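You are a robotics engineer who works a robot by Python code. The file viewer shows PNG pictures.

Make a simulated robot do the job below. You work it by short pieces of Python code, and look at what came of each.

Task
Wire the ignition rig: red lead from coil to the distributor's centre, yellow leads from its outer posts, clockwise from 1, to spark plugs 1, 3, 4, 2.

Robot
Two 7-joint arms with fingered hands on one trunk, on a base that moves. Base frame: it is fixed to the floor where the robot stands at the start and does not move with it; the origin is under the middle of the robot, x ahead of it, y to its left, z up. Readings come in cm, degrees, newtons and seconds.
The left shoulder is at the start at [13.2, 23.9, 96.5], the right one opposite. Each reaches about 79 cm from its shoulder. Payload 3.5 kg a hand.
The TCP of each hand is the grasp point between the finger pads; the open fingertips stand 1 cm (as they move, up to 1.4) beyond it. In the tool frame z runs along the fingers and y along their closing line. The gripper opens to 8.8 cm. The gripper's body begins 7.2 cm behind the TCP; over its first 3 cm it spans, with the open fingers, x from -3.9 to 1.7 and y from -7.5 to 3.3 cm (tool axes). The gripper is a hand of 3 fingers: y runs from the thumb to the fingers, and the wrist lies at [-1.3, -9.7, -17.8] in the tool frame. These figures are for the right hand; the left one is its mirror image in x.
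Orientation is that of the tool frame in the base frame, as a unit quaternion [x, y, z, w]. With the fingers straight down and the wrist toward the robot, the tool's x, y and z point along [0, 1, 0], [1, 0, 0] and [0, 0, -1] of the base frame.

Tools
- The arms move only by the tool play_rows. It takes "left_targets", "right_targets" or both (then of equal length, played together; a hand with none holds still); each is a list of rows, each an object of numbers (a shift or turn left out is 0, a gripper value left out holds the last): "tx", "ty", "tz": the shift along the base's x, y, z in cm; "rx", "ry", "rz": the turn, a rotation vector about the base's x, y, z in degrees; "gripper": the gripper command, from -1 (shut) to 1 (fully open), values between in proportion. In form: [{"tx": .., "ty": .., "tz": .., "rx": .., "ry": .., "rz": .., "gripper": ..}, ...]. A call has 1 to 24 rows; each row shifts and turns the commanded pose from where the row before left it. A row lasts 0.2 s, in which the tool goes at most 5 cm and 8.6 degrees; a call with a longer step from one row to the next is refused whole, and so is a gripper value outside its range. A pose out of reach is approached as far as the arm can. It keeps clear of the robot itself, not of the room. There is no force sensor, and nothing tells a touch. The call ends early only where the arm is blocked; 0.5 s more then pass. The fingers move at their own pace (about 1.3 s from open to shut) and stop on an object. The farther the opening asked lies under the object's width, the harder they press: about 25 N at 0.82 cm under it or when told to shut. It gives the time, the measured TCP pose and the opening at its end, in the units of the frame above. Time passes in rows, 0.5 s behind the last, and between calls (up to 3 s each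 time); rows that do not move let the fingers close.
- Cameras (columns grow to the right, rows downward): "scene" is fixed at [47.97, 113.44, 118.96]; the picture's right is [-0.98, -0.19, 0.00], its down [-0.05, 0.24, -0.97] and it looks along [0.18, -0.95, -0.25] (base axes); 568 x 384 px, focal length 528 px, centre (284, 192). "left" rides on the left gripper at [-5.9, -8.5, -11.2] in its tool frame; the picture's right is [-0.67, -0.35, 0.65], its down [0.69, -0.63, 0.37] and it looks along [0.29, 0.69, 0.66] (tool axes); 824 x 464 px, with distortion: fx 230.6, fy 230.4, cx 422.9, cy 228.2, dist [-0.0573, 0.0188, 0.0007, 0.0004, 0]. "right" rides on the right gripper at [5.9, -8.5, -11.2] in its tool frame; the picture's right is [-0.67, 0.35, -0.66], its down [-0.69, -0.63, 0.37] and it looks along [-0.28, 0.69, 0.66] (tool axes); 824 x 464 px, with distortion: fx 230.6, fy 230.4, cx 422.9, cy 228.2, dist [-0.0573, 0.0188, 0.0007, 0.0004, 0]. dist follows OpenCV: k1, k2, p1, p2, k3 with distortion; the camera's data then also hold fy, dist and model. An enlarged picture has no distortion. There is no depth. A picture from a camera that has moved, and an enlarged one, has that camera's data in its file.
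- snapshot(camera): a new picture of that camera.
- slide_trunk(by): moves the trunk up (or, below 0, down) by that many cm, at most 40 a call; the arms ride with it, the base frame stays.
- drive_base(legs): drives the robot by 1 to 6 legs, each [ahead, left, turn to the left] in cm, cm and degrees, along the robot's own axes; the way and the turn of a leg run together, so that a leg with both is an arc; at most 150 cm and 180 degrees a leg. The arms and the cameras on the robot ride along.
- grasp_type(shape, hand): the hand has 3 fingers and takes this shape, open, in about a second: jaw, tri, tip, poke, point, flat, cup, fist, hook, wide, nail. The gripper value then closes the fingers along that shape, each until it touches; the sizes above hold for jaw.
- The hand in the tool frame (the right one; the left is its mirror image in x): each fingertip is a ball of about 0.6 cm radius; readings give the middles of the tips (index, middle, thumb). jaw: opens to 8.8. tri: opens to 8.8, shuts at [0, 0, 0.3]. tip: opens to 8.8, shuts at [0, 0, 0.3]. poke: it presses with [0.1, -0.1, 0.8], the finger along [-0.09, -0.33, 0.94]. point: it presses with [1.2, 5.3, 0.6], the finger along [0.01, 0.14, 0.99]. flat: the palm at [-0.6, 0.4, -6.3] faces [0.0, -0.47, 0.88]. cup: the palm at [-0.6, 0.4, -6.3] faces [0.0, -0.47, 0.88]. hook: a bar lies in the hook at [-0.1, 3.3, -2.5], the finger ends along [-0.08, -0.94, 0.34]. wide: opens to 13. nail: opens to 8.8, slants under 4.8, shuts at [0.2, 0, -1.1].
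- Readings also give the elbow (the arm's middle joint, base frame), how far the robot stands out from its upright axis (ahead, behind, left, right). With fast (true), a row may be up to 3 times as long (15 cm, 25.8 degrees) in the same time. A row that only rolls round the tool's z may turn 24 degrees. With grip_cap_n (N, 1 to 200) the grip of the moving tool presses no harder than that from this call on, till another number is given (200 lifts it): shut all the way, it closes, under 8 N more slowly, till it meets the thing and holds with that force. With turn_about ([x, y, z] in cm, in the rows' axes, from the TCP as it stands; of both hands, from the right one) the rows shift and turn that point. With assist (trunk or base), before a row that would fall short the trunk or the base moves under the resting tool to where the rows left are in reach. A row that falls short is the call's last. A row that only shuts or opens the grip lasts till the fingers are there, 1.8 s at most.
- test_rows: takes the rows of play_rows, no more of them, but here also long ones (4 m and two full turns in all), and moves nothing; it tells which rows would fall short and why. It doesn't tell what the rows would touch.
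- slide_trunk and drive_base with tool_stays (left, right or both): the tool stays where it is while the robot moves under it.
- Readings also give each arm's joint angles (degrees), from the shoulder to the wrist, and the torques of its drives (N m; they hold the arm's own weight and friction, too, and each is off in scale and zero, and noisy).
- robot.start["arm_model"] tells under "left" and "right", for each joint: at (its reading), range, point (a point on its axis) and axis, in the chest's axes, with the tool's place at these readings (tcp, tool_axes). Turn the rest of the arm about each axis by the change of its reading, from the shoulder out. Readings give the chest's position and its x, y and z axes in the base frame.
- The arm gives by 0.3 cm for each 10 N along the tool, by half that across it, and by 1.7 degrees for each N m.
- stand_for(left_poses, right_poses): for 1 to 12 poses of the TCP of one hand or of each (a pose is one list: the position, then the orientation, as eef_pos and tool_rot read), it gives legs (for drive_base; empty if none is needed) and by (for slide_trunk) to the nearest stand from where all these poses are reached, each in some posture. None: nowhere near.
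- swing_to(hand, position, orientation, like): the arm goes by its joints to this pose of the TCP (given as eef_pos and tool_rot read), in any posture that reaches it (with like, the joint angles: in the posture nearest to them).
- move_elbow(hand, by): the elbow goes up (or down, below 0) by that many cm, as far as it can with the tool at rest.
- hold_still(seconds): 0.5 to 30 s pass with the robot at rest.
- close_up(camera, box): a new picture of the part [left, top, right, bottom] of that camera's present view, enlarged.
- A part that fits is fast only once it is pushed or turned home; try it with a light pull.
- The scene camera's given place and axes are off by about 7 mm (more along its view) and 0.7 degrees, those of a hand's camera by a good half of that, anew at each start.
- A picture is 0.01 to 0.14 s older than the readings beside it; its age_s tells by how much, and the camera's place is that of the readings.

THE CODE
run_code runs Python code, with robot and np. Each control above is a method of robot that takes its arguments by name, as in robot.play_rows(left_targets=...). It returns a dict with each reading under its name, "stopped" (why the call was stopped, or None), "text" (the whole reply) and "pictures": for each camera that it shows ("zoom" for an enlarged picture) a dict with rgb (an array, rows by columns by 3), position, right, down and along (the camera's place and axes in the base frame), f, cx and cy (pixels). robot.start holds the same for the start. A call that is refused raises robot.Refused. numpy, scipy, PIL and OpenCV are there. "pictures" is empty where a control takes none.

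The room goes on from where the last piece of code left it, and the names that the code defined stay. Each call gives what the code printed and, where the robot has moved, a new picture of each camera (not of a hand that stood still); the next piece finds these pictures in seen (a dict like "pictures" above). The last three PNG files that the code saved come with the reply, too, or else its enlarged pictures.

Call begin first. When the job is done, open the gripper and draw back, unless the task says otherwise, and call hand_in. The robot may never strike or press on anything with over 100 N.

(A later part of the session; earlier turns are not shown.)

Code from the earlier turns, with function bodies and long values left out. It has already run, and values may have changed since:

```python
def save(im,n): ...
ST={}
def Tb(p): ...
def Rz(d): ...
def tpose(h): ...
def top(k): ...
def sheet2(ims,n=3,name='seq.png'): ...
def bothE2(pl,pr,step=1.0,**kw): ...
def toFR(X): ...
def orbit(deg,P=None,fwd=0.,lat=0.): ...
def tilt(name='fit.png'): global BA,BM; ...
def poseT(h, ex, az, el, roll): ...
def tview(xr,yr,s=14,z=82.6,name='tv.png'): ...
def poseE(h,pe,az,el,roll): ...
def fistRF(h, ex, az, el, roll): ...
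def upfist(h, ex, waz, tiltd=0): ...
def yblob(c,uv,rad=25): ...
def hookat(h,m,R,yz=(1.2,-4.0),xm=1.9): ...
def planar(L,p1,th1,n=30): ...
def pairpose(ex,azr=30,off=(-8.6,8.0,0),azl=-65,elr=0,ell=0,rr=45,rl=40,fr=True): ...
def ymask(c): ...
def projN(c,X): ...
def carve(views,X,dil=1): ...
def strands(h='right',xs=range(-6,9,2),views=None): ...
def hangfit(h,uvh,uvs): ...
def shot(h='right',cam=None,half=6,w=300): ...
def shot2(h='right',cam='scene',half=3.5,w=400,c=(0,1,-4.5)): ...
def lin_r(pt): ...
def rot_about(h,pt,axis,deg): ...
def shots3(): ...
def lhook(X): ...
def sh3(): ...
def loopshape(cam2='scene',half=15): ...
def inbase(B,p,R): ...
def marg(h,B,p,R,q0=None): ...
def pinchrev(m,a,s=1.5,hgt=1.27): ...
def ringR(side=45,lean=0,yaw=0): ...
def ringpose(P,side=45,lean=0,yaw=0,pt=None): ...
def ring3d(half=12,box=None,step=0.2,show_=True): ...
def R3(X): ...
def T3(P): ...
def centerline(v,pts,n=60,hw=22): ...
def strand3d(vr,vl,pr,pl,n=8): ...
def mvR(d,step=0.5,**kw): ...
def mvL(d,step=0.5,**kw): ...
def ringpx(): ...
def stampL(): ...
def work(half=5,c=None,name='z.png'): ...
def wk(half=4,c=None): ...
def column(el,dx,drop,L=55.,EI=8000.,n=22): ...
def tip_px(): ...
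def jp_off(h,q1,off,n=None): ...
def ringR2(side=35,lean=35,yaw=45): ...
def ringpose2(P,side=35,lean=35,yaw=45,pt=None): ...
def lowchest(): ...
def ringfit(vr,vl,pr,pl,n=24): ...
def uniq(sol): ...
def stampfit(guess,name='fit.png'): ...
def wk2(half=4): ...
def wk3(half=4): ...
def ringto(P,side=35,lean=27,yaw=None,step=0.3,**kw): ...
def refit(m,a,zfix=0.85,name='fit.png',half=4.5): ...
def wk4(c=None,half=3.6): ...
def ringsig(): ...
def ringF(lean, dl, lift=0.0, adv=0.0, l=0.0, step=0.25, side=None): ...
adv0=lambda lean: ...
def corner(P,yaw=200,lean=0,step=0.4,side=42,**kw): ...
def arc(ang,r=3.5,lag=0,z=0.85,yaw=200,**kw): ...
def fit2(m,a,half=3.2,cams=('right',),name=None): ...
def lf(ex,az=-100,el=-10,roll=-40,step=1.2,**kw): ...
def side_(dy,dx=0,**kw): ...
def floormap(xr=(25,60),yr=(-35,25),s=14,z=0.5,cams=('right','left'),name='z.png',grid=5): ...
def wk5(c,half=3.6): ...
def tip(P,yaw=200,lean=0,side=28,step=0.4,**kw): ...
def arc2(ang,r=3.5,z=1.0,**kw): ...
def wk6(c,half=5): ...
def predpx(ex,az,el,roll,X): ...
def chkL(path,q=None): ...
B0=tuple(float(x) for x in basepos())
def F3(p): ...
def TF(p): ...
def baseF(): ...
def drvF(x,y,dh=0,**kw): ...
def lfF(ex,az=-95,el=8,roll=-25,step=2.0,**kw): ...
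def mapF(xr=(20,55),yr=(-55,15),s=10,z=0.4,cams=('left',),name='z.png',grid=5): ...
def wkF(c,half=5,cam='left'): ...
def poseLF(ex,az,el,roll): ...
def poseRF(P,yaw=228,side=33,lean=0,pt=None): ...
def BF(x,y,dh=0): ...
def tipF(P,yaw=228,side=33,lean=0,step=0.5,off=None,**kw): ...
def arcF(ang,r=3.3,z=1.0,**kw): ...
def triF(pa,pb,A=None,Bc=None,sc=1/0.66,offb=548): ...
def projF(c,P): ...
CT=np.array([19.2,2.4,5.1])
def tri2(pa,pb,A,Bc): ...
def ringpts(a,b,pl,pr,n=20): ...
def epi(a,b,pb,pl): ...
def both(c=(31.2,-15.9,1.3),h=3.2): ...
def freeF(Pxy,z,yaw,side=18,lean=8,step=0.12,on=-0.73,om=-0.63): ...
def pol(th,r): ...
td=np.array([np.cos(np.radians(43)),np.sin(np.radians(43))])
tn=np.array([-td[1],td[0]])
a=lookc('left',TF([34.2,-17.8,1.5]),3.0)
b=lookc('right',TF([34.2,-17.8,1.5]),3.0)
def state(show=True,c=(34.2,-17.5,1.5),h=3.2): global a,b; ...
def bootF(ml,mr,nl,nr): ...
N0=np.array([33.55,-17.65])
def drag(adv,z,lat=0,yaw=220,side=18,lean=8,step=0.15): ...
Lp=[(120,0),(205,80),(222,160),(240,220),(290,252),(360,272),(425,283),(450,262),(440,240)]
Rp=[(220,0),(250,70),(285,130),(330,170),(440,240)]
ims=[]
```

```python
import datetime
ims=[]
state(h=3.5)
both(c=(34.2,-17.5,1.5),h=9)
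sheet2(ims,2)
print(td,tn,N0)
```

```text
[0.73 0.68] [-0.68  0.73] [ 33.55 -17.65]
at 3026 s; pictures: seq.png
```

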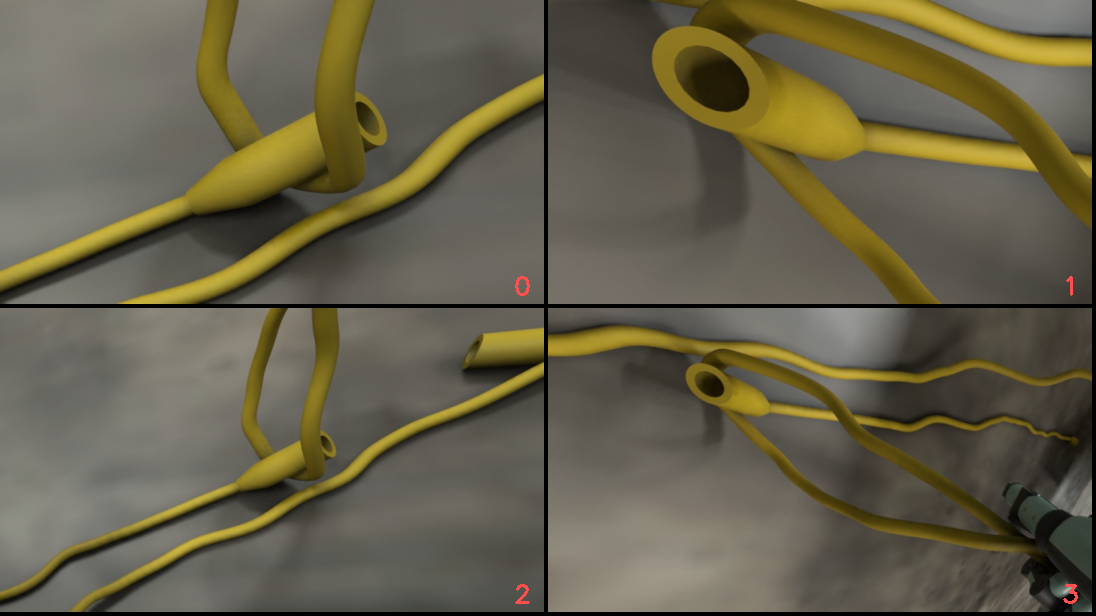

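```python
l=robot.snapshot(camera='left')['pictures']['left']; r=robot.snapshot(camera='right')['pictures']['right']; s=robot.snapshot(camera='scene')['pictures']['scene']
save(np.vstack([l['rgb'],r['rgb']]),'a.png'); save(s['rgb'],'s.png')
print(baseF(), F3(Tb(l['position'])), F3(Tb(r['position'])))
print({k:ST[k] for k in ST if k not in ('pictures','text')})
```

```text
(array([-2.24,  4.56]), 8.1) [34.03  9.06 29.93] [ 25.81 -17.5   23.76]
{'stopped': None, 'time_s': 3024.0, 'left_eef_pos': [31.93, -13.73, 16.5], 'left_tool_rot': [0.845, 0.519, -0.133, -0.014], 'left_gripper_width': 0.0, 'left_shape': 'hook', 'left_fingertips': [[-0.63, -0.52, -5.37], [0.8, -0.27, -5.81], [-4.21, 4.04, -3.47]], 'left_joint angles': [59.9, 4.4, -87.3, 27.1, 28.0, -7.7, 55.6], 'left_joint torques': [7.35, -3.55, 2.61, 2.11, 0.02, 0.24, -0.02], 'left_elbow': [17.08, 5.0, 59.24], 'right_eef_pos': [30.24, -39.85, 19.91], 'right_tool_rot': [0.167, 0.856, -0.26, 0.414], 'right_gripper_width': 0.0, 'right_shape': 'hook', 'right_fingertips': [[0.63, 0.01, -5.41], [-0.84, -0.23, -5.67], [4.2, 3.99, -3.48]], 'right_joint angles': [35.3, 32.6, -80.6, 62.2, -39.3, -66.8, 72.1], 'right_joint torques': [2.25, 3.28, 0.83, 2.91, -0.23, -0.29, 0.08], 'right_elbow': [13.2, -50.8, 58.69], 'trunk travel left (down, up)': [0.0, 45.5], 'robot x, y, heading': [-11.76, -16.88, 6.1], 'stands out': [49.2, 26.3, 30.5, 42.6], 'chest position': [1.26, -15.88, 88.32], 'chest axes': [[0.8518, 0.0889, -0.5163], [-0.1035, 0.9946, 0.0005], [0.5136, 0.053, 0.8564]], 'arm_model': {'left': {'at': [40.82, 119.27, 41.91, 107.58, 163.34, -129.68, 90.44], 'range': [[-66.0, 170.0], [-23.0, 147.0], [-147.0, 147.0], [2.0, 144.0], [-164.0, 164.0], [-164.0, 164.0], [-172.0, 172.0]], 'point': [[3.76, 17.25, 0.04], [5.06, 23.85, 0.51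], [3.81, 31.86, 4.49], [1.29, 49.34, 16.36], [2.58, 45.27, 24.95], [5.88, 32.21, 38.96], [10.59, 32.21, 36.11]], 'axis': [[0.0008, -0.9552, -0.2959], [0.7555, -0.1933, 0.626], [0.138, -0.8871, -0.4404], [0.9813, 0.1828, -0.0608], [-0.1698, 0.6719, -0.7209], [-0.8764, 0.0062, -0.4815], [-0.8554, -0.0006, 0.518]], 'slides': [False, False, False, False, False, False, False], 'tcp': [21.48, 30.95, 26.05], 'tool_axes': [[-0.0006, 1.0, 0.0002], [0.9285, 0.0005, 0.3714], [0.3714, 0.0004, -0.9285]]}, 'right': {'at': [151.94, 69.47, -70.45, 116.12, -119.1, 124.8, -142.19], 'range': [[-66.0, 170.0], [-23.0, 147.0], [-147.0, 147.0], [2.0, 144.0], [-164.0, 164.0], [-164.0, 164.0], [-172.0, 172.0]], 'point': [[3.76, -17.35, 0.03], [4.69, -22.98, 3.61], [7.28, -28.37, 10.38], [13.47, -38.65, 27.95], [13.57, -30.29, 32.65], [12.06, -11.37, 36.86], [16.76, -11.37, 34.0]], 'axis': [[-0.0005, -0.9555, 0.2951], [0.8835, -0.1386, -0.4475], [0.2862, -0.5964, 0.7499], [-0.9566, -0.1339, 0.2587], [-0.0777, 0.9732, 0.2165], [0.1517, 0.6847, -0.7129], [0.8549, 0.0009, -0.5188]], 'slides': [False, False, False, False, False, False, False], 'tcp': [27.65, -10.09, 23.93], 'tool_axes': [[-0.0008, 1.0, 0.0005], [0.9288, 0.0005, 0.3705], [0.3705, 0.0008, -0.9288]]}}, "left joints allow a turn about the tool's z of": [70.0, -60.0], "right joints allow a turn about the tool's z of": [20.0, -130.0], 'the left hand was carried 3.4 cm aside': '', 'the right hand was carried 1.6 cm aside': '', 'right hand out of reach, approached as far as the arm can': 'row 1', 'left hand out of reach, approached as far as the arm can': 'row 2 (row 2: the arm is stretched; short by 0.4 cm and 0.0 degrees)', 'cut short': 'leg 1', 'stopped in row 12 (right hand)': "the arm was blocked (arm near the robot's body); the commanded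 pose is now the measured one"}
at 3026 s; pictures: a.png, s.png
```

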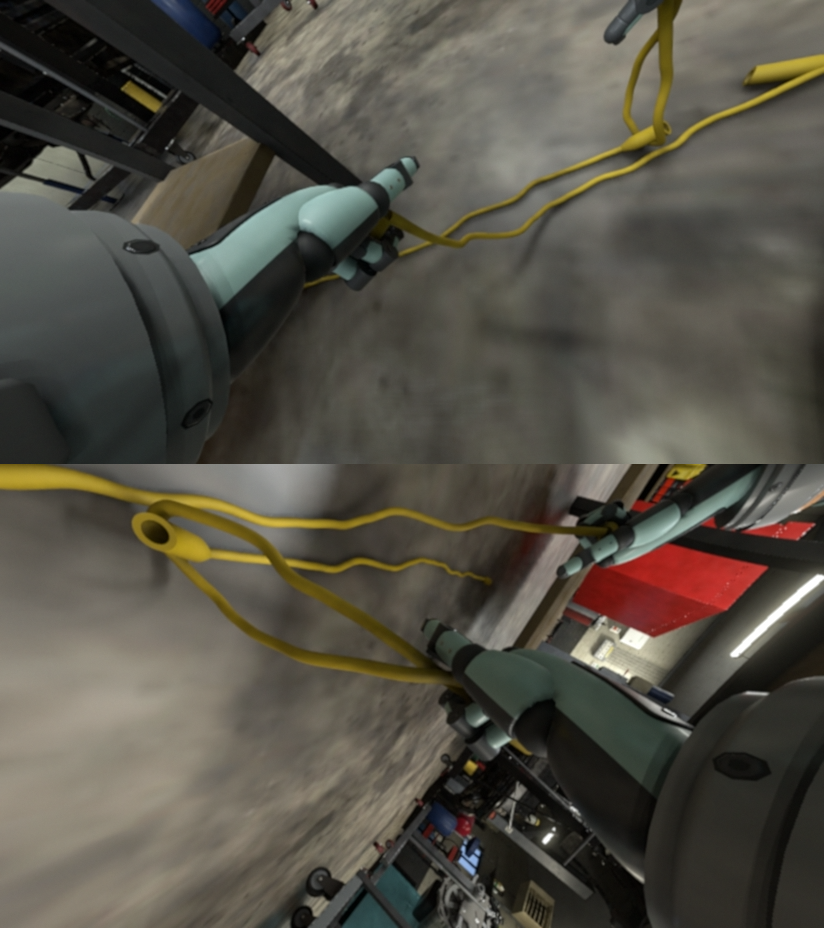

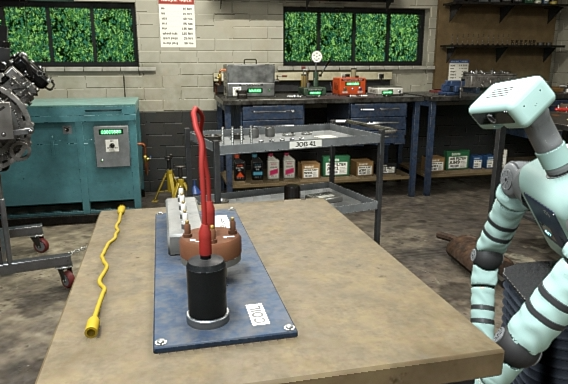

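```python
lfF((41.9,7.5,21.4),az=-155,el=12,roll=-32)
l=robot.snapshot(camera='left')['pictures']['left']; save(l['rgb'],'a.png'); print(F3(Tb(l['position'])))
```

```text
!! ['left hand out of reach, approached as far as the arm can: row 12 (row 12: the arm is stretched; short by 0.3 cm and 3.0 degrees)']
STOPPED short
L [41.64  7.3  22.09] [  67.   -5. -143.    9.   26.   18.   86.] None
[34.53 11.28 30.68]
at 3029 s; pictures: scene, left, a.png
```

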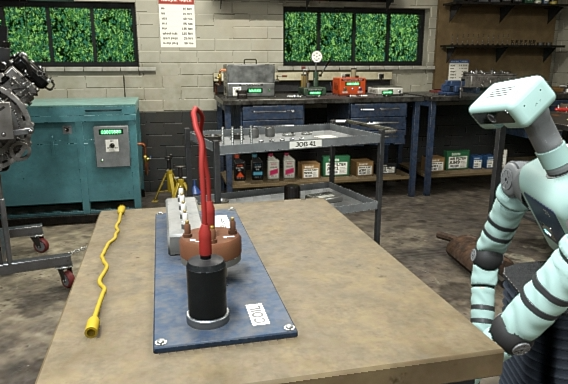

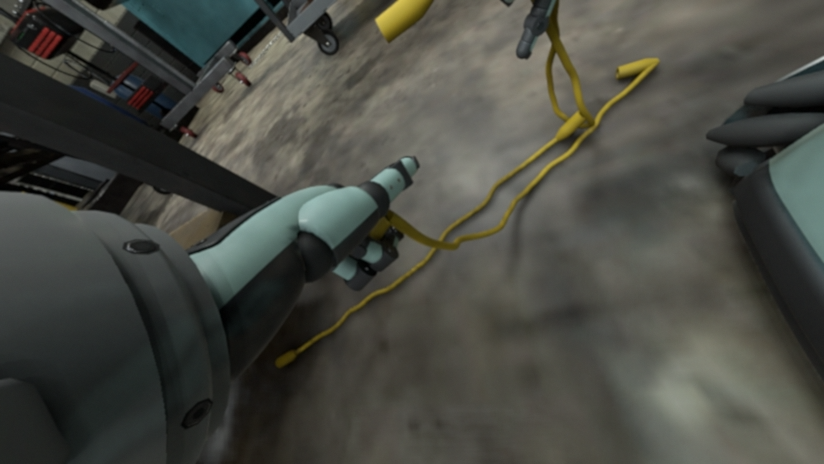

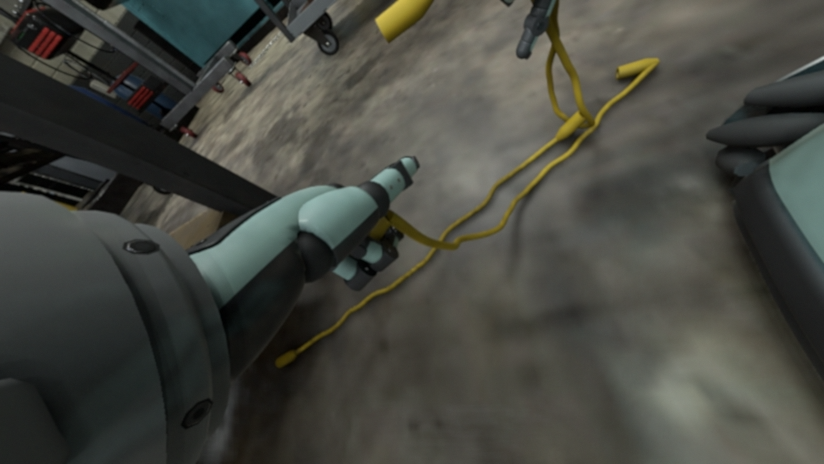

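```python
z=robot.close_up(camera='left',box=[600,40,824,400])['pictures']['zoom']; save(z['rgb'],'a.png')
```

```text
at 3029 s; pictures: a.png
```

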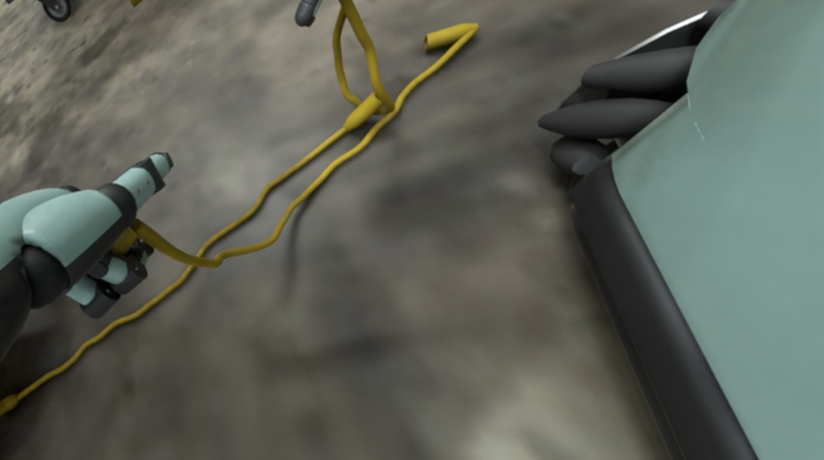

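```python
lfF((41.9,7.5,21.4),az=-118,el=12,roll=-32)
ims=[]; state(h=3.2); sheet2(ims,2)
mapF(xr=(18,58),yr=(-34,12),s=16,z=0.3,cams=('left',),name='z.png',grid=2)
p,R=tpose('right'); print('R tcp',F3(p),'exit',F3(p+R@np.array([2.33,0.44,-4.67])))
```

```text
L [41.82  7.62 21.46] [  64.    2. -108.   22.   30.   -0.   69.] None
R tcp [ 40.56 -16.96  19.93] exit [ 36.36 -13.86  20.38]
at 3031 s; pictures: scene, left, seq.png, z.png
```

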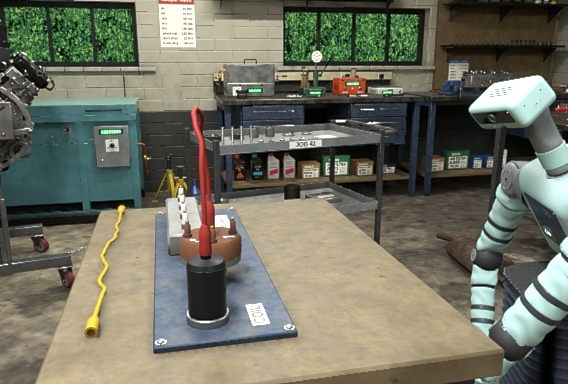

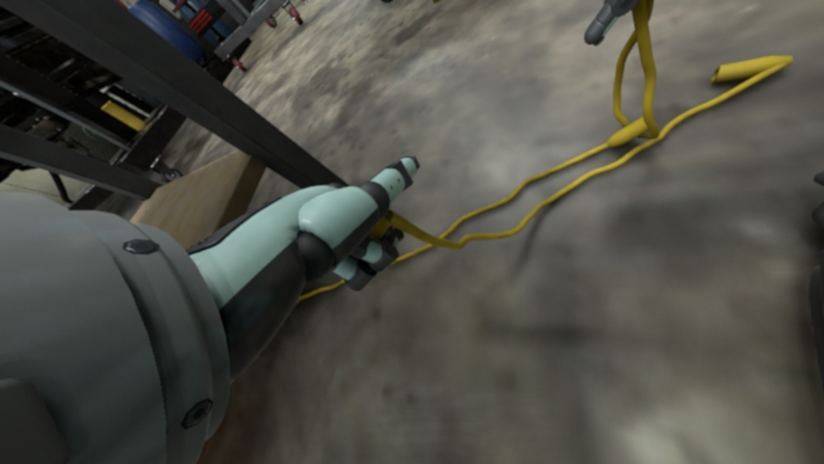

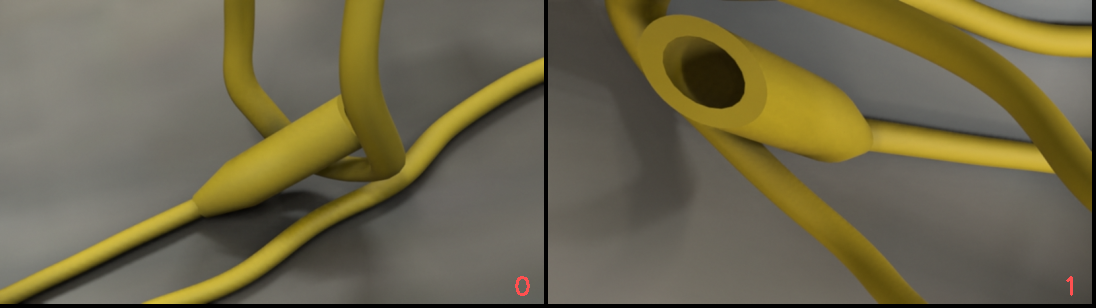

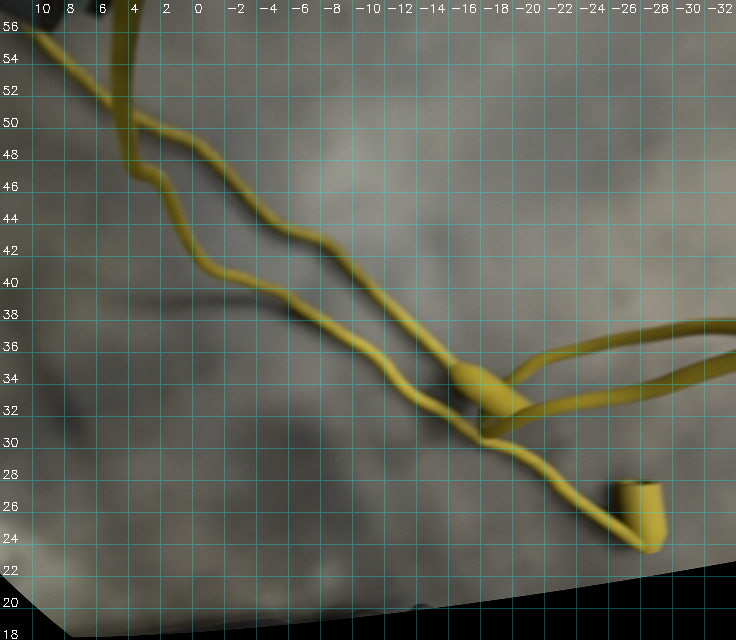

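```python
k=1/0.66
def bf(ml,mr,nl,nr): return bootF(np.array(ml)*k,(np.array(mr)-[548,0])*k,np.array(nl)*k,(np.array(nr)-[548,0])*k)
bf((357,117),(703,68),(197,208),(872,135))
drag(0.9,1.3,lat=0.3,side=8,yaw=242,lean=4)
ims=[]; state(h=3.2); sheet2(ims,2)
```

```text
mouth (array([ 32.26, -17.41,   3.22]), array([0.08, 0.08])) neck (array([ 35.29, -16.11,   0.51]), array([0.17, 0.17])) len 4.27 tilt 39.4 head 203
0.9 [ 34.02 -17.13   1.39] [ 36.  33. -80.  62. -39. -66.  71.] None
at 3034 s; pictures: scene, right, seq.png
```

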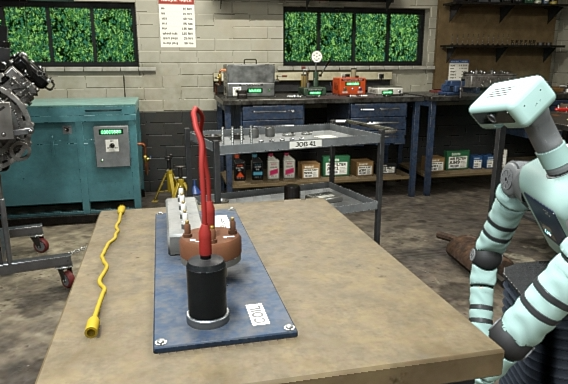

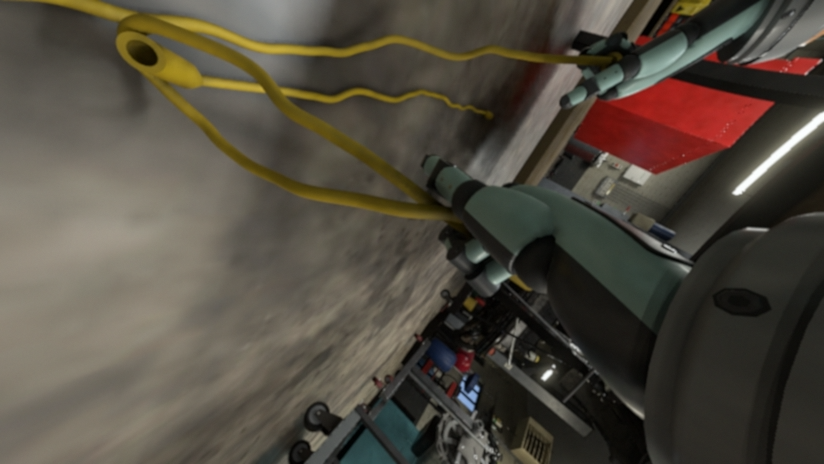

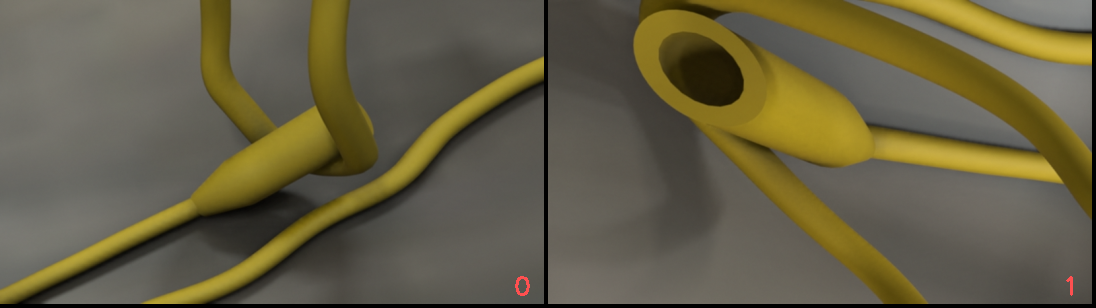

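```python
def LposeF(ex,az=-95,el=8,roll=-25):
    p,R=poseE('left',[0,0,0],0,el,roll); M=Rz(az); p=np.array(ex,float)+M@p; R=M@R
    return TF(p),Rz(B0[2])@R
qR=ST['right_joint angles']; qL=ST['left_joint angles']
for B in [(-2.2,4.6,8),(-2,3,-5),(0,2,-12),(1,0,-15),(2,2,-20),(-2,-4,-5)]:
    print(B)
    for yaw in (242,200,165):
        print('   R',yaw,marg('right',BF(*B),*poseRF((33.5,-16,1.5),yaw,8,4),qR))
    for ex,az in [((54,0,26),-130),((56,-3,24),-135),((54,-4,28),-135),((52,-2,24),-120)]:
        print('   L',ex,marg('left',BF(*B),*LposeF(ex,az,12,-32),qL))
```

```text
(-2.2, 4.6, 8)
   R 242 ([25, 28, -59, 62, -57, -54, 60], np.float64(0.0), 51)
   R 200 ([25, 16, -41, 57, -34, -76, 67], np.float64(0.0), 39)
   R 165 ([28, 6, -21, 49, -22, -90, 78], np.float64(0.0), 29)
   L (54, 0, 26) ([69, -2, -88, 21, -83, 18, 149], np.float64(9.1), 19)
   L (56, -3, 24) ([72, 0, -100, 23, -54, 19, 134], np.float64(13.3), 21)
   L (54, -4, 28) ([71, -12, -83, 6, -71, 29, 125], np.float64(11.3), 4)
   L (52, -2, 24) ([89, -13, -135, 23, 41, 7, 118], np.float64(19.0), 10)
(-2, 3, -5)
   R 242 ([34, 18, -64, 55, -59, -48, 51], np.float64(0.0), 41)
   R 200 ([37, 7, -53, 44, -32, -75, 66], np.float64(0.0), 30)
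   R 165 ([45, -1, -43, 27, -12, -90, 86], np.float64(0.0), 22)
   L (54, 0, 26) ([68, 9, -74, 19, -76, 20, 136], np.float64(1.5), 17)
   L (56, -3, 24) ([64, 6, -75, 19, -71, 21, 126], np.float64(9.4), 17)
   L (54, -4, 28) ([72, -1, -71, 6, -72, 27, 122], np.float64(1.7), 4)
   L (52, -2, 24) ([67, 0, -78, 7, -67, 12, 141], np.float64(1.7), 5)
(0, 2, -12)
   R 242 ([36, 13, -66, 50, -61, -46, 48], np.float64(0.0), 36)
   R 200 ([41, 0, -60, 35, -33, -75, 68], np.float64(0.0), 23)
   R 165 ([53, -12, -57, 7, -5, -84, 90], np.float64(0.8), 5)
   L (54, 0, 26) ([67, 27, -92, 45, 70, -7, 24], np.float64(0.0), 43)
   L (56, -3, 24) ([63, 10, -59, 18, -78, 22, 122], np.float64(2.8), 16)
   L (54, -4, 28) ([61, 24, -67, 47, 69, -23, 8], np.float64(0.0), 45)
   L (52, -2, 24) ([55, 20, -64, 42, 37, -16, 42], np.float64(0.0), 40)
(1, 0, -15)
   R 242 ([37, 8, -68, 46, -63, -46, 48], np.float64(0.0), 31)
   R 200 ([44, -7, -64, 25, -34, -74, 71], np.float64(0.0), 16)
   R 165 ([55, -17, -63, 3, -2, -84, 91], np.float64(2.1), 1)
   L (54, 0, 26) ([58, 35, -79, 54, 54, -11, 32], np.float64(0.0), 52)
   L (56, -3, 24) ([67, 20, -96, 26, -20, 13, 106], np.float64(0.0), 24)
   L (54, -4, 28) ([57, 32, -69, 57, 60, -21, 20], np.float64(0.0), 55)
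   L (52, -2, 24) ([48, 26, -60, 52, 29, -18, 49], np.float64(0.0), 49)
(2, 2, -20)
   R 242 ([38, 8, -70, 45, -66, -43, 47], np.float64(0.0), 31)
   R 200 ([44, -8, -65, 23, -37, -71, 70], np.float64(0.0), 15)
   R 165 ([54, -17, -65, 3, -5, -83, 89], np.float64(2.3), 1)
   L (54, 0, 26) ([51, 38, -69, 60, 39, -15, 43], np.float64(0.0), 58)
   L (56, -3, 24) ([66, 28, -100, 39, 20, 4, 77], np.float64(0.0), 37)
   L (54, -4, 28) ([53, 36, -67, 63, 47, -21, 35], np.float64(0.0), 59)
   L (52, -2, 24) ([42, 28, -53, 57, 21, -21, 55], np.float64(0.0), 51)
(-2, -4, -5)
   R 242 ([37, 8, -66, 46, -56, -52, 51], np.float64(0.0), 31)
   R 200 ([45, -7, -61, 23, -27, -77, 75], np.float64(0.0), 16)
   R 165 ([56, -14, -60, 3, 4, -86, 94], np.float64(2.1), 1)
   L (54, 0, 26) ([72, 20, -101, 28, -26, 15, 114], np.float64(0.0), 26)
   L (56, -3, 24) ([63, 15, -70, 25, -73, 22, 122], np.float64(5.7), 23)
   L (54, -4, 28) ([78, 18, -112, 33, -21, 13, 118], np.float64(0.0), 31)
   L (52, -2, 24) ([71, 15, -110, 28, 19, 3, 91], np.float64(0.0), 26)
at 3034 s; pictures: none, as the robot has not moved
```

```python
drvF(-2,3,-5,tool_stays='both')
p,R=tpose('right'); print(F3(p+R@CT), np.round(ST['right_joint angles']), np.round(ST['left_joint angles']))
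ims=[]; state(h=3.2); sheet2(ims,2)
for ex,az in [((50,4,25),-125),((52.5,5,26),-125),((54,6,24),-125)]:
    print('   L',ex,marg('left',BF(-2,3,-5),*LposeF(ex,az,12,-32),ST['left_joint angles']))
```

```text
base [-17.8 -12.3 -30.5] None
baseF (array([-1.89,  3.06]), -5.0)
[ 34.28 -16.98   1.39] [ 45.  22. -86.  55. -40. -60.  62.] [ 48.  25. -73.  52.   5. -14.  73.]
   L (50, 4, 25) ([60, 21, -74, 41, 66, -15, 14], np.float64(0.0), 39)
   L (52.5, 5, 26) ([76, 21, -114, 39, 33, 2, 77], np.float64(0.0), 33)
   L (54, 6, 24) ([66, 7, -60, 6, -63, 24, 108], np.float64(1.3), 4)
at 3037 s; pictures: scene, seq.png
```

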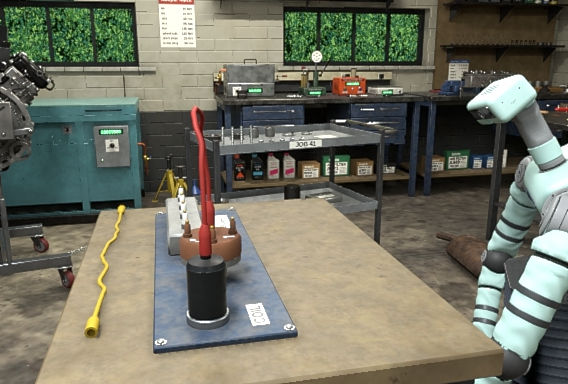

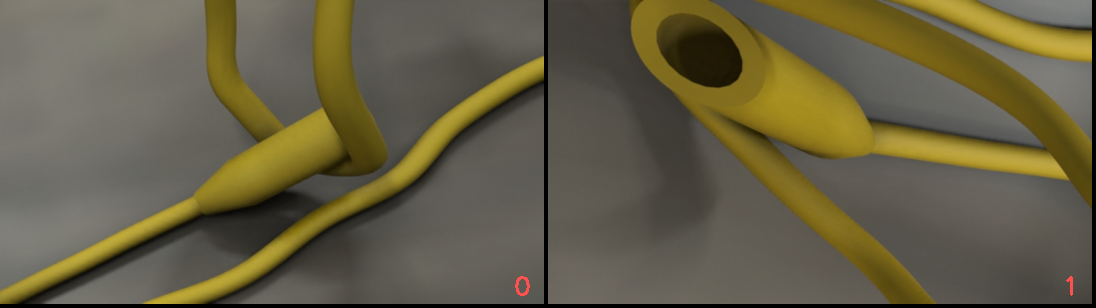

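```python
lfF((48,4,23.5),az=-122,el=12,roll=-32,step=1.0)
ims=[]; state(h=4.5); sheet2(ims,2)
mapF(xr=(20,50),yr=(-32,2),s=20,z=0.3,cams=('left',),name='z.png',grid=2)
```

```text
L [48.03  3.94 23.38] [ 64.  20. -92.  42.  23.  -8.  72.] None
at 3039 s; pictures: scene, left, seq.png, z.png
```

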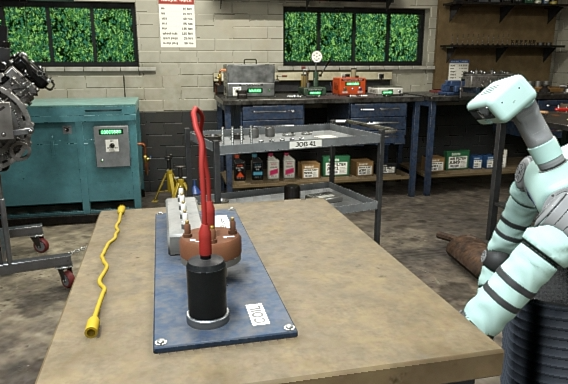

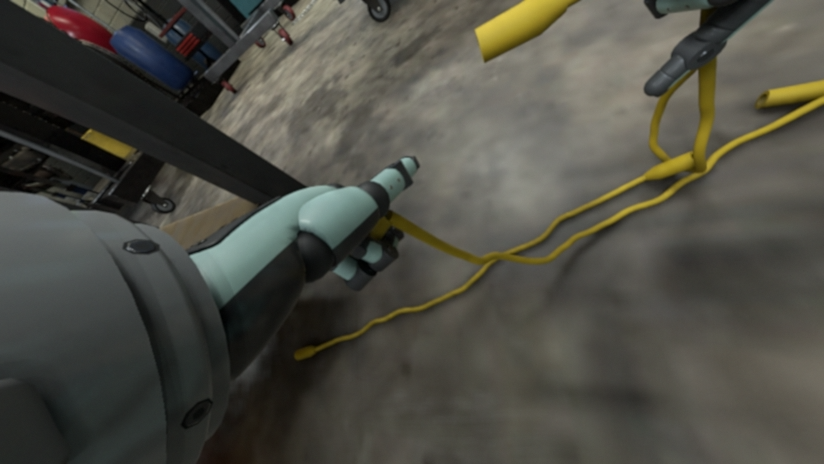

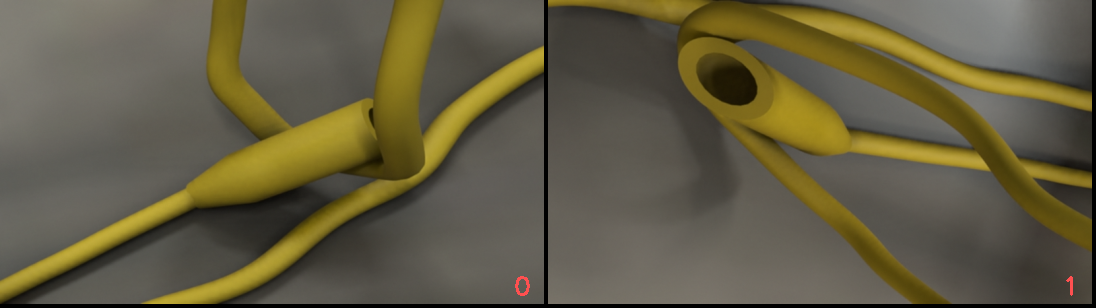

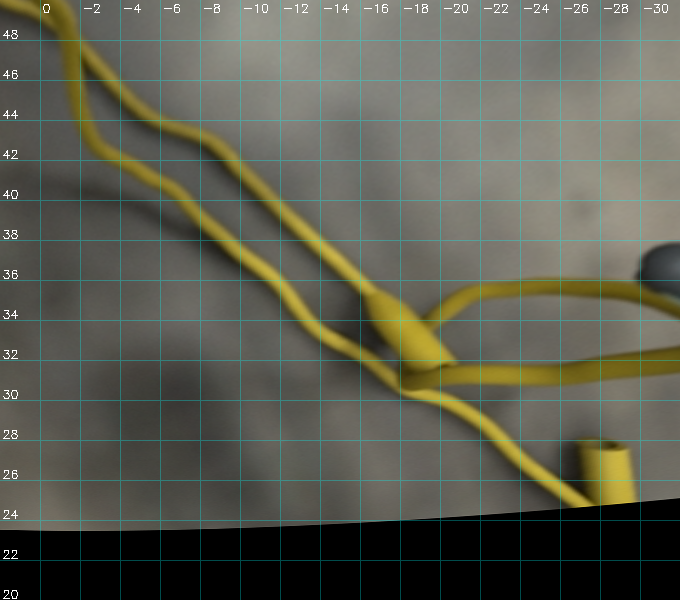

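```python
drag(1.5,1.35,lat=0.2,side=8,yaw=236,lean=4)
lfF((52,3,26),az=-128,el=12,roll=-32,step=0.7)
ims=[]; state(h=4.5); sheet2(ims,2)
mapF(xr=(20,50),yr=(-32,2),s=20,z=0.3,cams=('left',),name='z.png',grid=2)
```

```text
1.5 [ 34.25 -16.27   1.21] [ 44.  20. -82.  53. -36. -62.  62.] None
L [52.06  2.95 26.02] [  78.   18. -120.   38.   37.    3.   77.] None
at 3043 s; pictures: scene, right, left, seq.png, z.png
```

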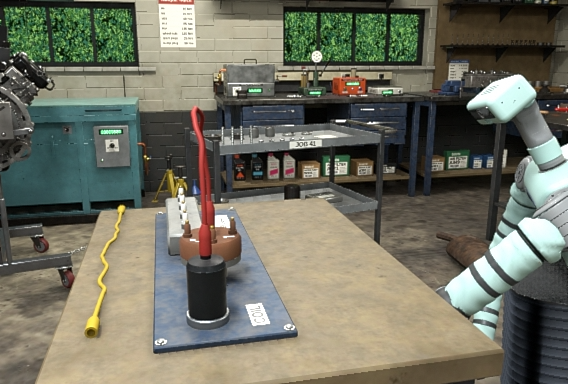

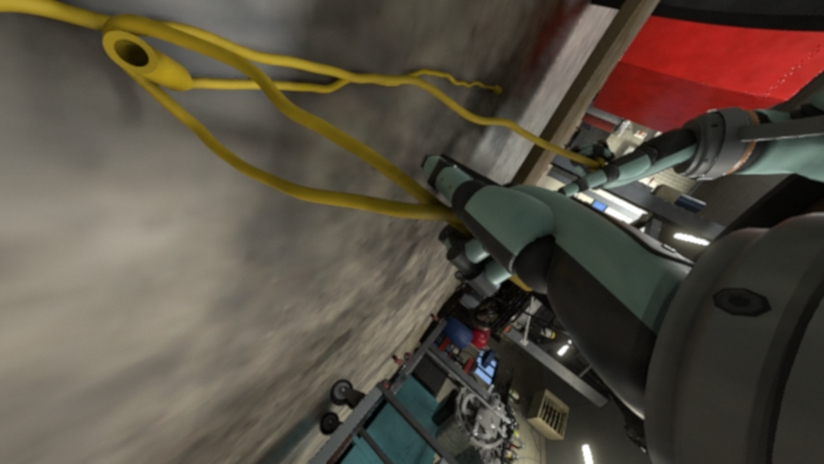

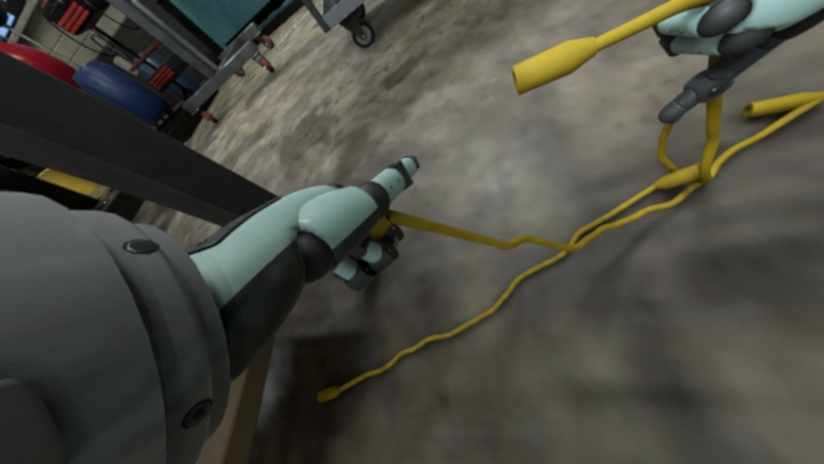

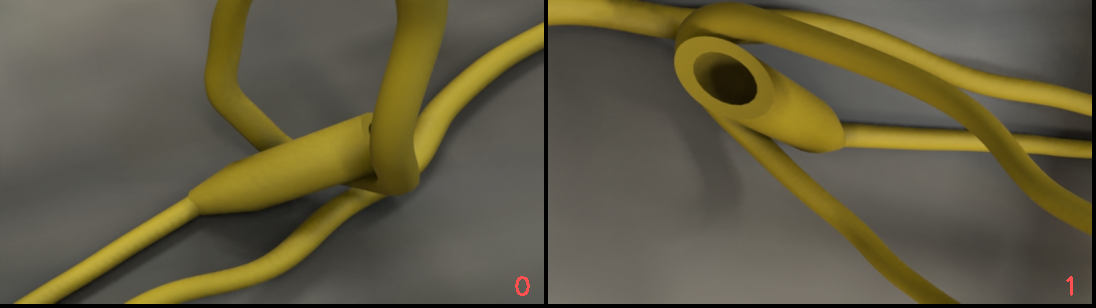

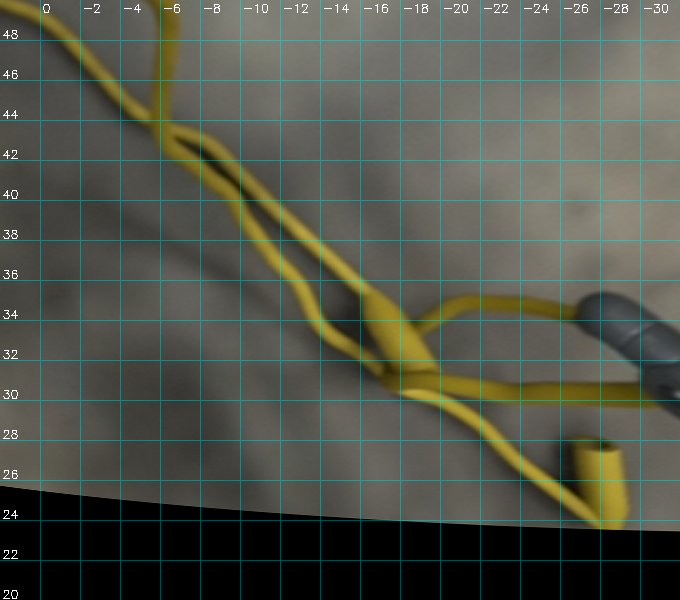

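```python
drvF(0.5,5.5,-5,tool_stays='right')
lfF((54.3,4.8,24.5),az=-128,el=12,roll=-32,step=0.7)
p,R=tpose('right'); print(F3(p+R@CT), np.round(ST['right_joint angles']))
ims=[]; state(h=4.5); sheet2(ims,2)
mapF(xr=(20,50),yr=(-32,2),s=20,z=0.3,cams=('left',),name='z.png',grid=2)
```

```text
base [-14.4 -11.3 -31.1] None
baseF (array([0.77, 5.46]), -5.6)
L [54.18  4.66 24.39] [  75.    8. -134.   21.   37.   12.   86.] None
[ 34.24 -16.27   1.15] [ 41.  24. -82.  57. -39. -63.  64.]
at 3045 s; pictures: scene, left, seq.png, z.png
```

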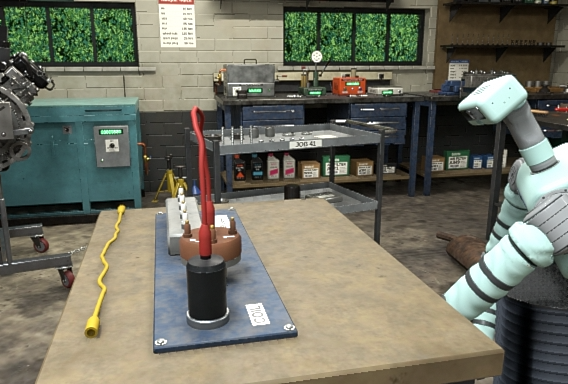

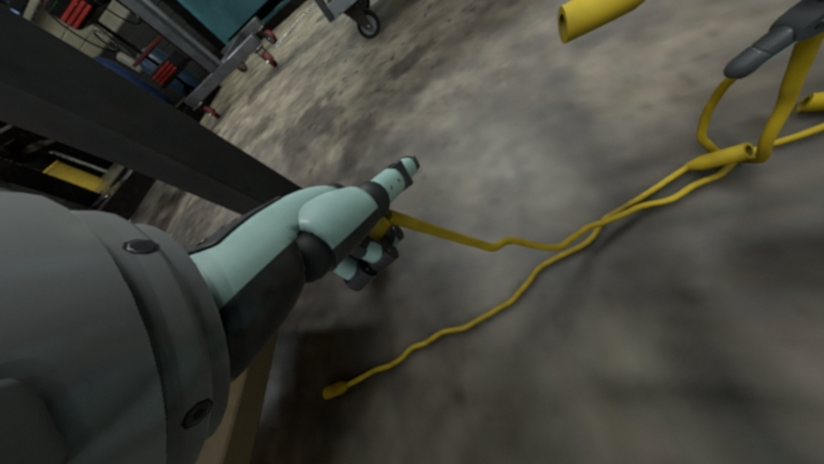

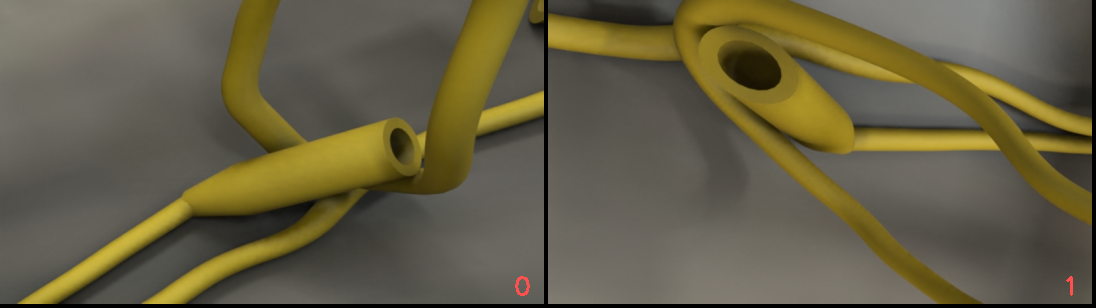

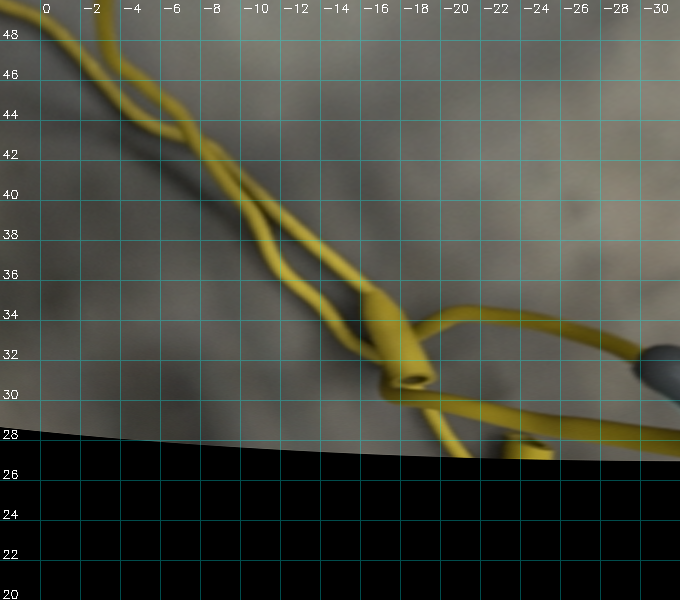

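```python
bf((402,146),(749,66),(184,204),(853,140))
save(np.hstack([a['rgb'],b['rgb']]),'a.png')
```

```text
mouth (array([ 32.45, -16.21,   3.31]), array([0.04, 0.04])) neck (array([ 35.63, -16.21,   0.61]), array([0.01, 0.01])) len 4.17 tilt 40.3 head 180
at 3045 s; pictures: a.png
```

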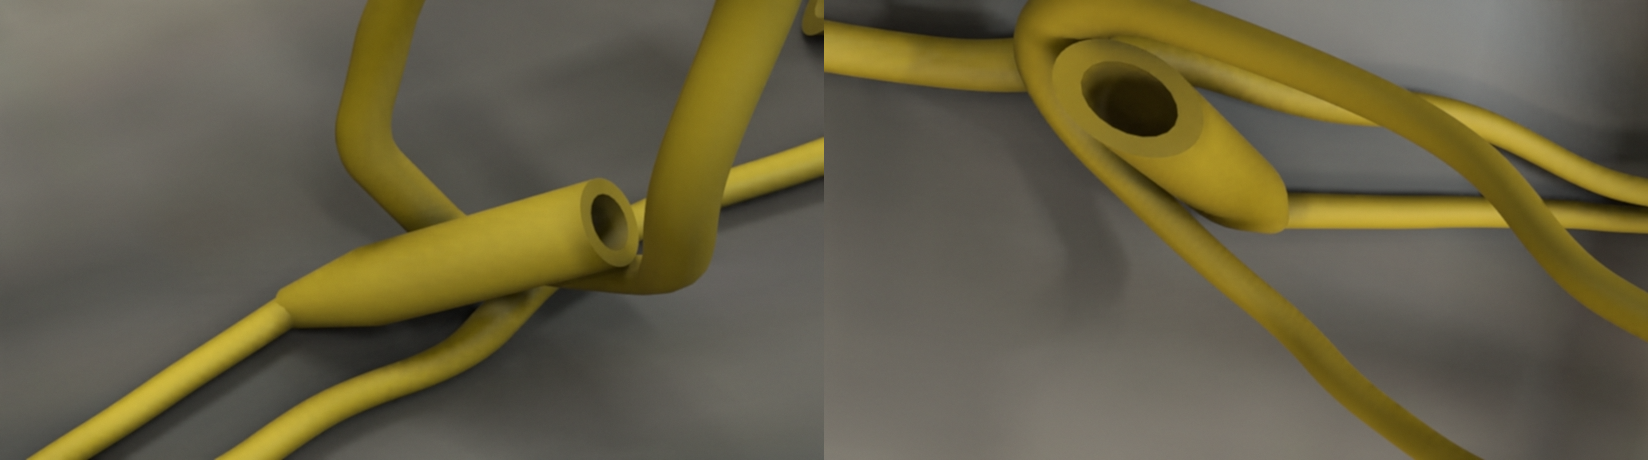

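```python
NK=np.array([35.5,-16.2])
def hold(h,r,z,yaw=None,side=12,lean=4,step=0.15):
    yaw=h+20 if yaw is None else yaw
    on=1.08-0.129*(lean+6); om=-1.04+0.068*(side-12)
    t=np.radians(h); freeF(NK+r*np.array([np.cos(t),np.sin(t)]),z,yaw,side,lean,step,on,om)
hold(180,1.7,1.3,yaw=216,side=10)
hold(180,1.5,1.4,yaw=200,side=12)
ims=[]; state(c=(34,-16.3,1.5),h=3.8); sheet2(ims,2)
```

```text
[ 33.7  -16.46] 1.28 [ 37.  22. -70.  57. -29. -69.  64.] None
[ 33.87 -16.1 ] 1.3 [ 36.  19. -62.  55. -21. -74.  68.] None
at 3056 s; pictures: scene, right, seq.png
```

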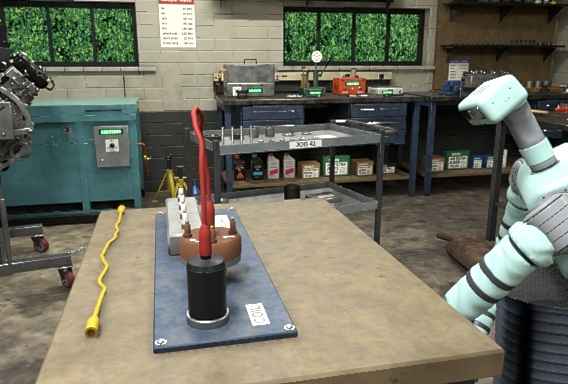

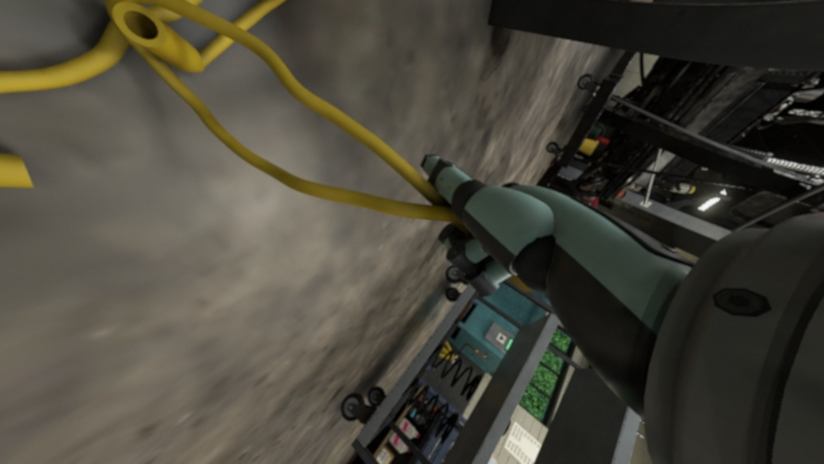

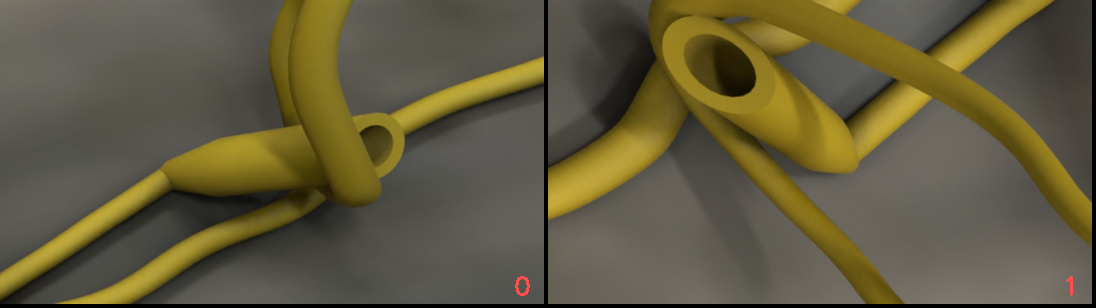

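```python
bf((378,146),(718,65),(164,176),(853,160))
mapF(xr=(27,43),yr=(-24,-6),s=36,z=0.3,cams=('left','right'),name='z.png',grid=1)
```

```text
mouth (array([ 32.81, -15.14,   3.29]), array([0.04, 0.04])) neck (array([ 35.59, -16.53,   0.23]), array([0.12, 0.12])) len 4.36 tilt 44.6 head 153
at 3058 s; pictures: z.png
```

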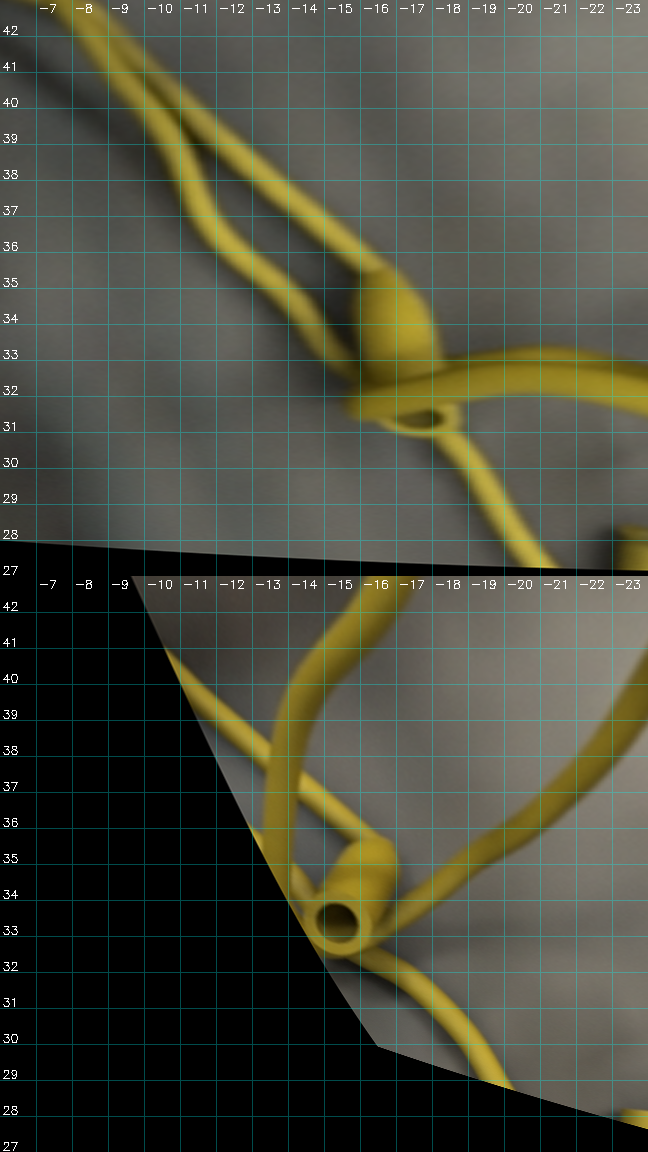

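```python
qR=ST['right_joint angles']; qL=ST['left_joint angles']
for B in [(5,10,-17),(10,14,-30)]:
    print(B)
    for yaw in (242,200,165):
        print('   R',yaw,marg('right',BF(*B),*poseRF((33.5,-16,1.5),yaw,12,4),qR))
    for ex,az in [((54,4.7,24.4),-128),((62,0,24),-140),((62,-5,22),-145)]:
        print('   L',ex,marg('left',BF(*B),*LposeF(ex,az,12,-32),qL))
p,R=tpose('right'); t0=F3(p+R@CT)
drvF(5,10,-17,tool_stays='both')
p,R=tpose('right'); print(t0,F3(p+R@CT), np.round(ST['right_joint angles']), np.round(ST['left_joint angles']))
ims=[]; state(c=(34,-16.3,1.5),h=3.8); sheet2(ims,2)
```

```text
(5, 10, -17)
   R 242 ([34, 24, -65, 60, -64, -36, 46], np.float64(0.0), 47)
   R 200 ([32, 15, -55, 55, -37, -65, 58], np.float64(0.0), 38)
   R 165 ([33, 7, -41, 48, -23, -83, 73], np.float64(0.0), 30)
   L (54, 4.7, 24.4) ([50, 26, -63, 53, 33, -19, 42], np.float64(0.0), 49)
   L (62, 0, 24) ([63, 10, -61, 18, -77, 23, 122], np.float64(5.1), 16)
   L (62, -5, 22) ([77, 11, -112, 23, -10, 14, 109], np.float64(6.6), 21)
(10, 14, -30)
   R 242 ([37, 24, -69, 58, -73, -28, 46], np.float64(0.0), 47)
   R 200 ([34, 15, -60, 54, -43, -57, 53], np.float64(0.0), 38)
   R 165 ([35, 7, -49, 47, -26, -79, 69], np.float64(0.0), 30)
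   L (54, 4.7, 24.4) ([31, 28, -46, 68, 11, -26, 59], np.float64(0.0), 51)
   L (62, 0, 24) ([62, 29, -88, 42, 52, -4, 42], np.float64(0.0), 40)
   L (62, -5, 22) ([60, 10, -57, 16, -72, 17, 120], np.float64(3.2), 14)
base [ -9.1  -9.1 -42.3] None
baseF (array([4.66, 9.74]), -16.8)
[ 34.03 -17.15   1.3 ] [ 34.08 -17.13   1.27] [ 38.  20. -68.  55. -26. -69.  65.] [ 56.  29. -78.  54.  21. -16.  68.]
at 3060 s; pictures: scene, seq.png
```

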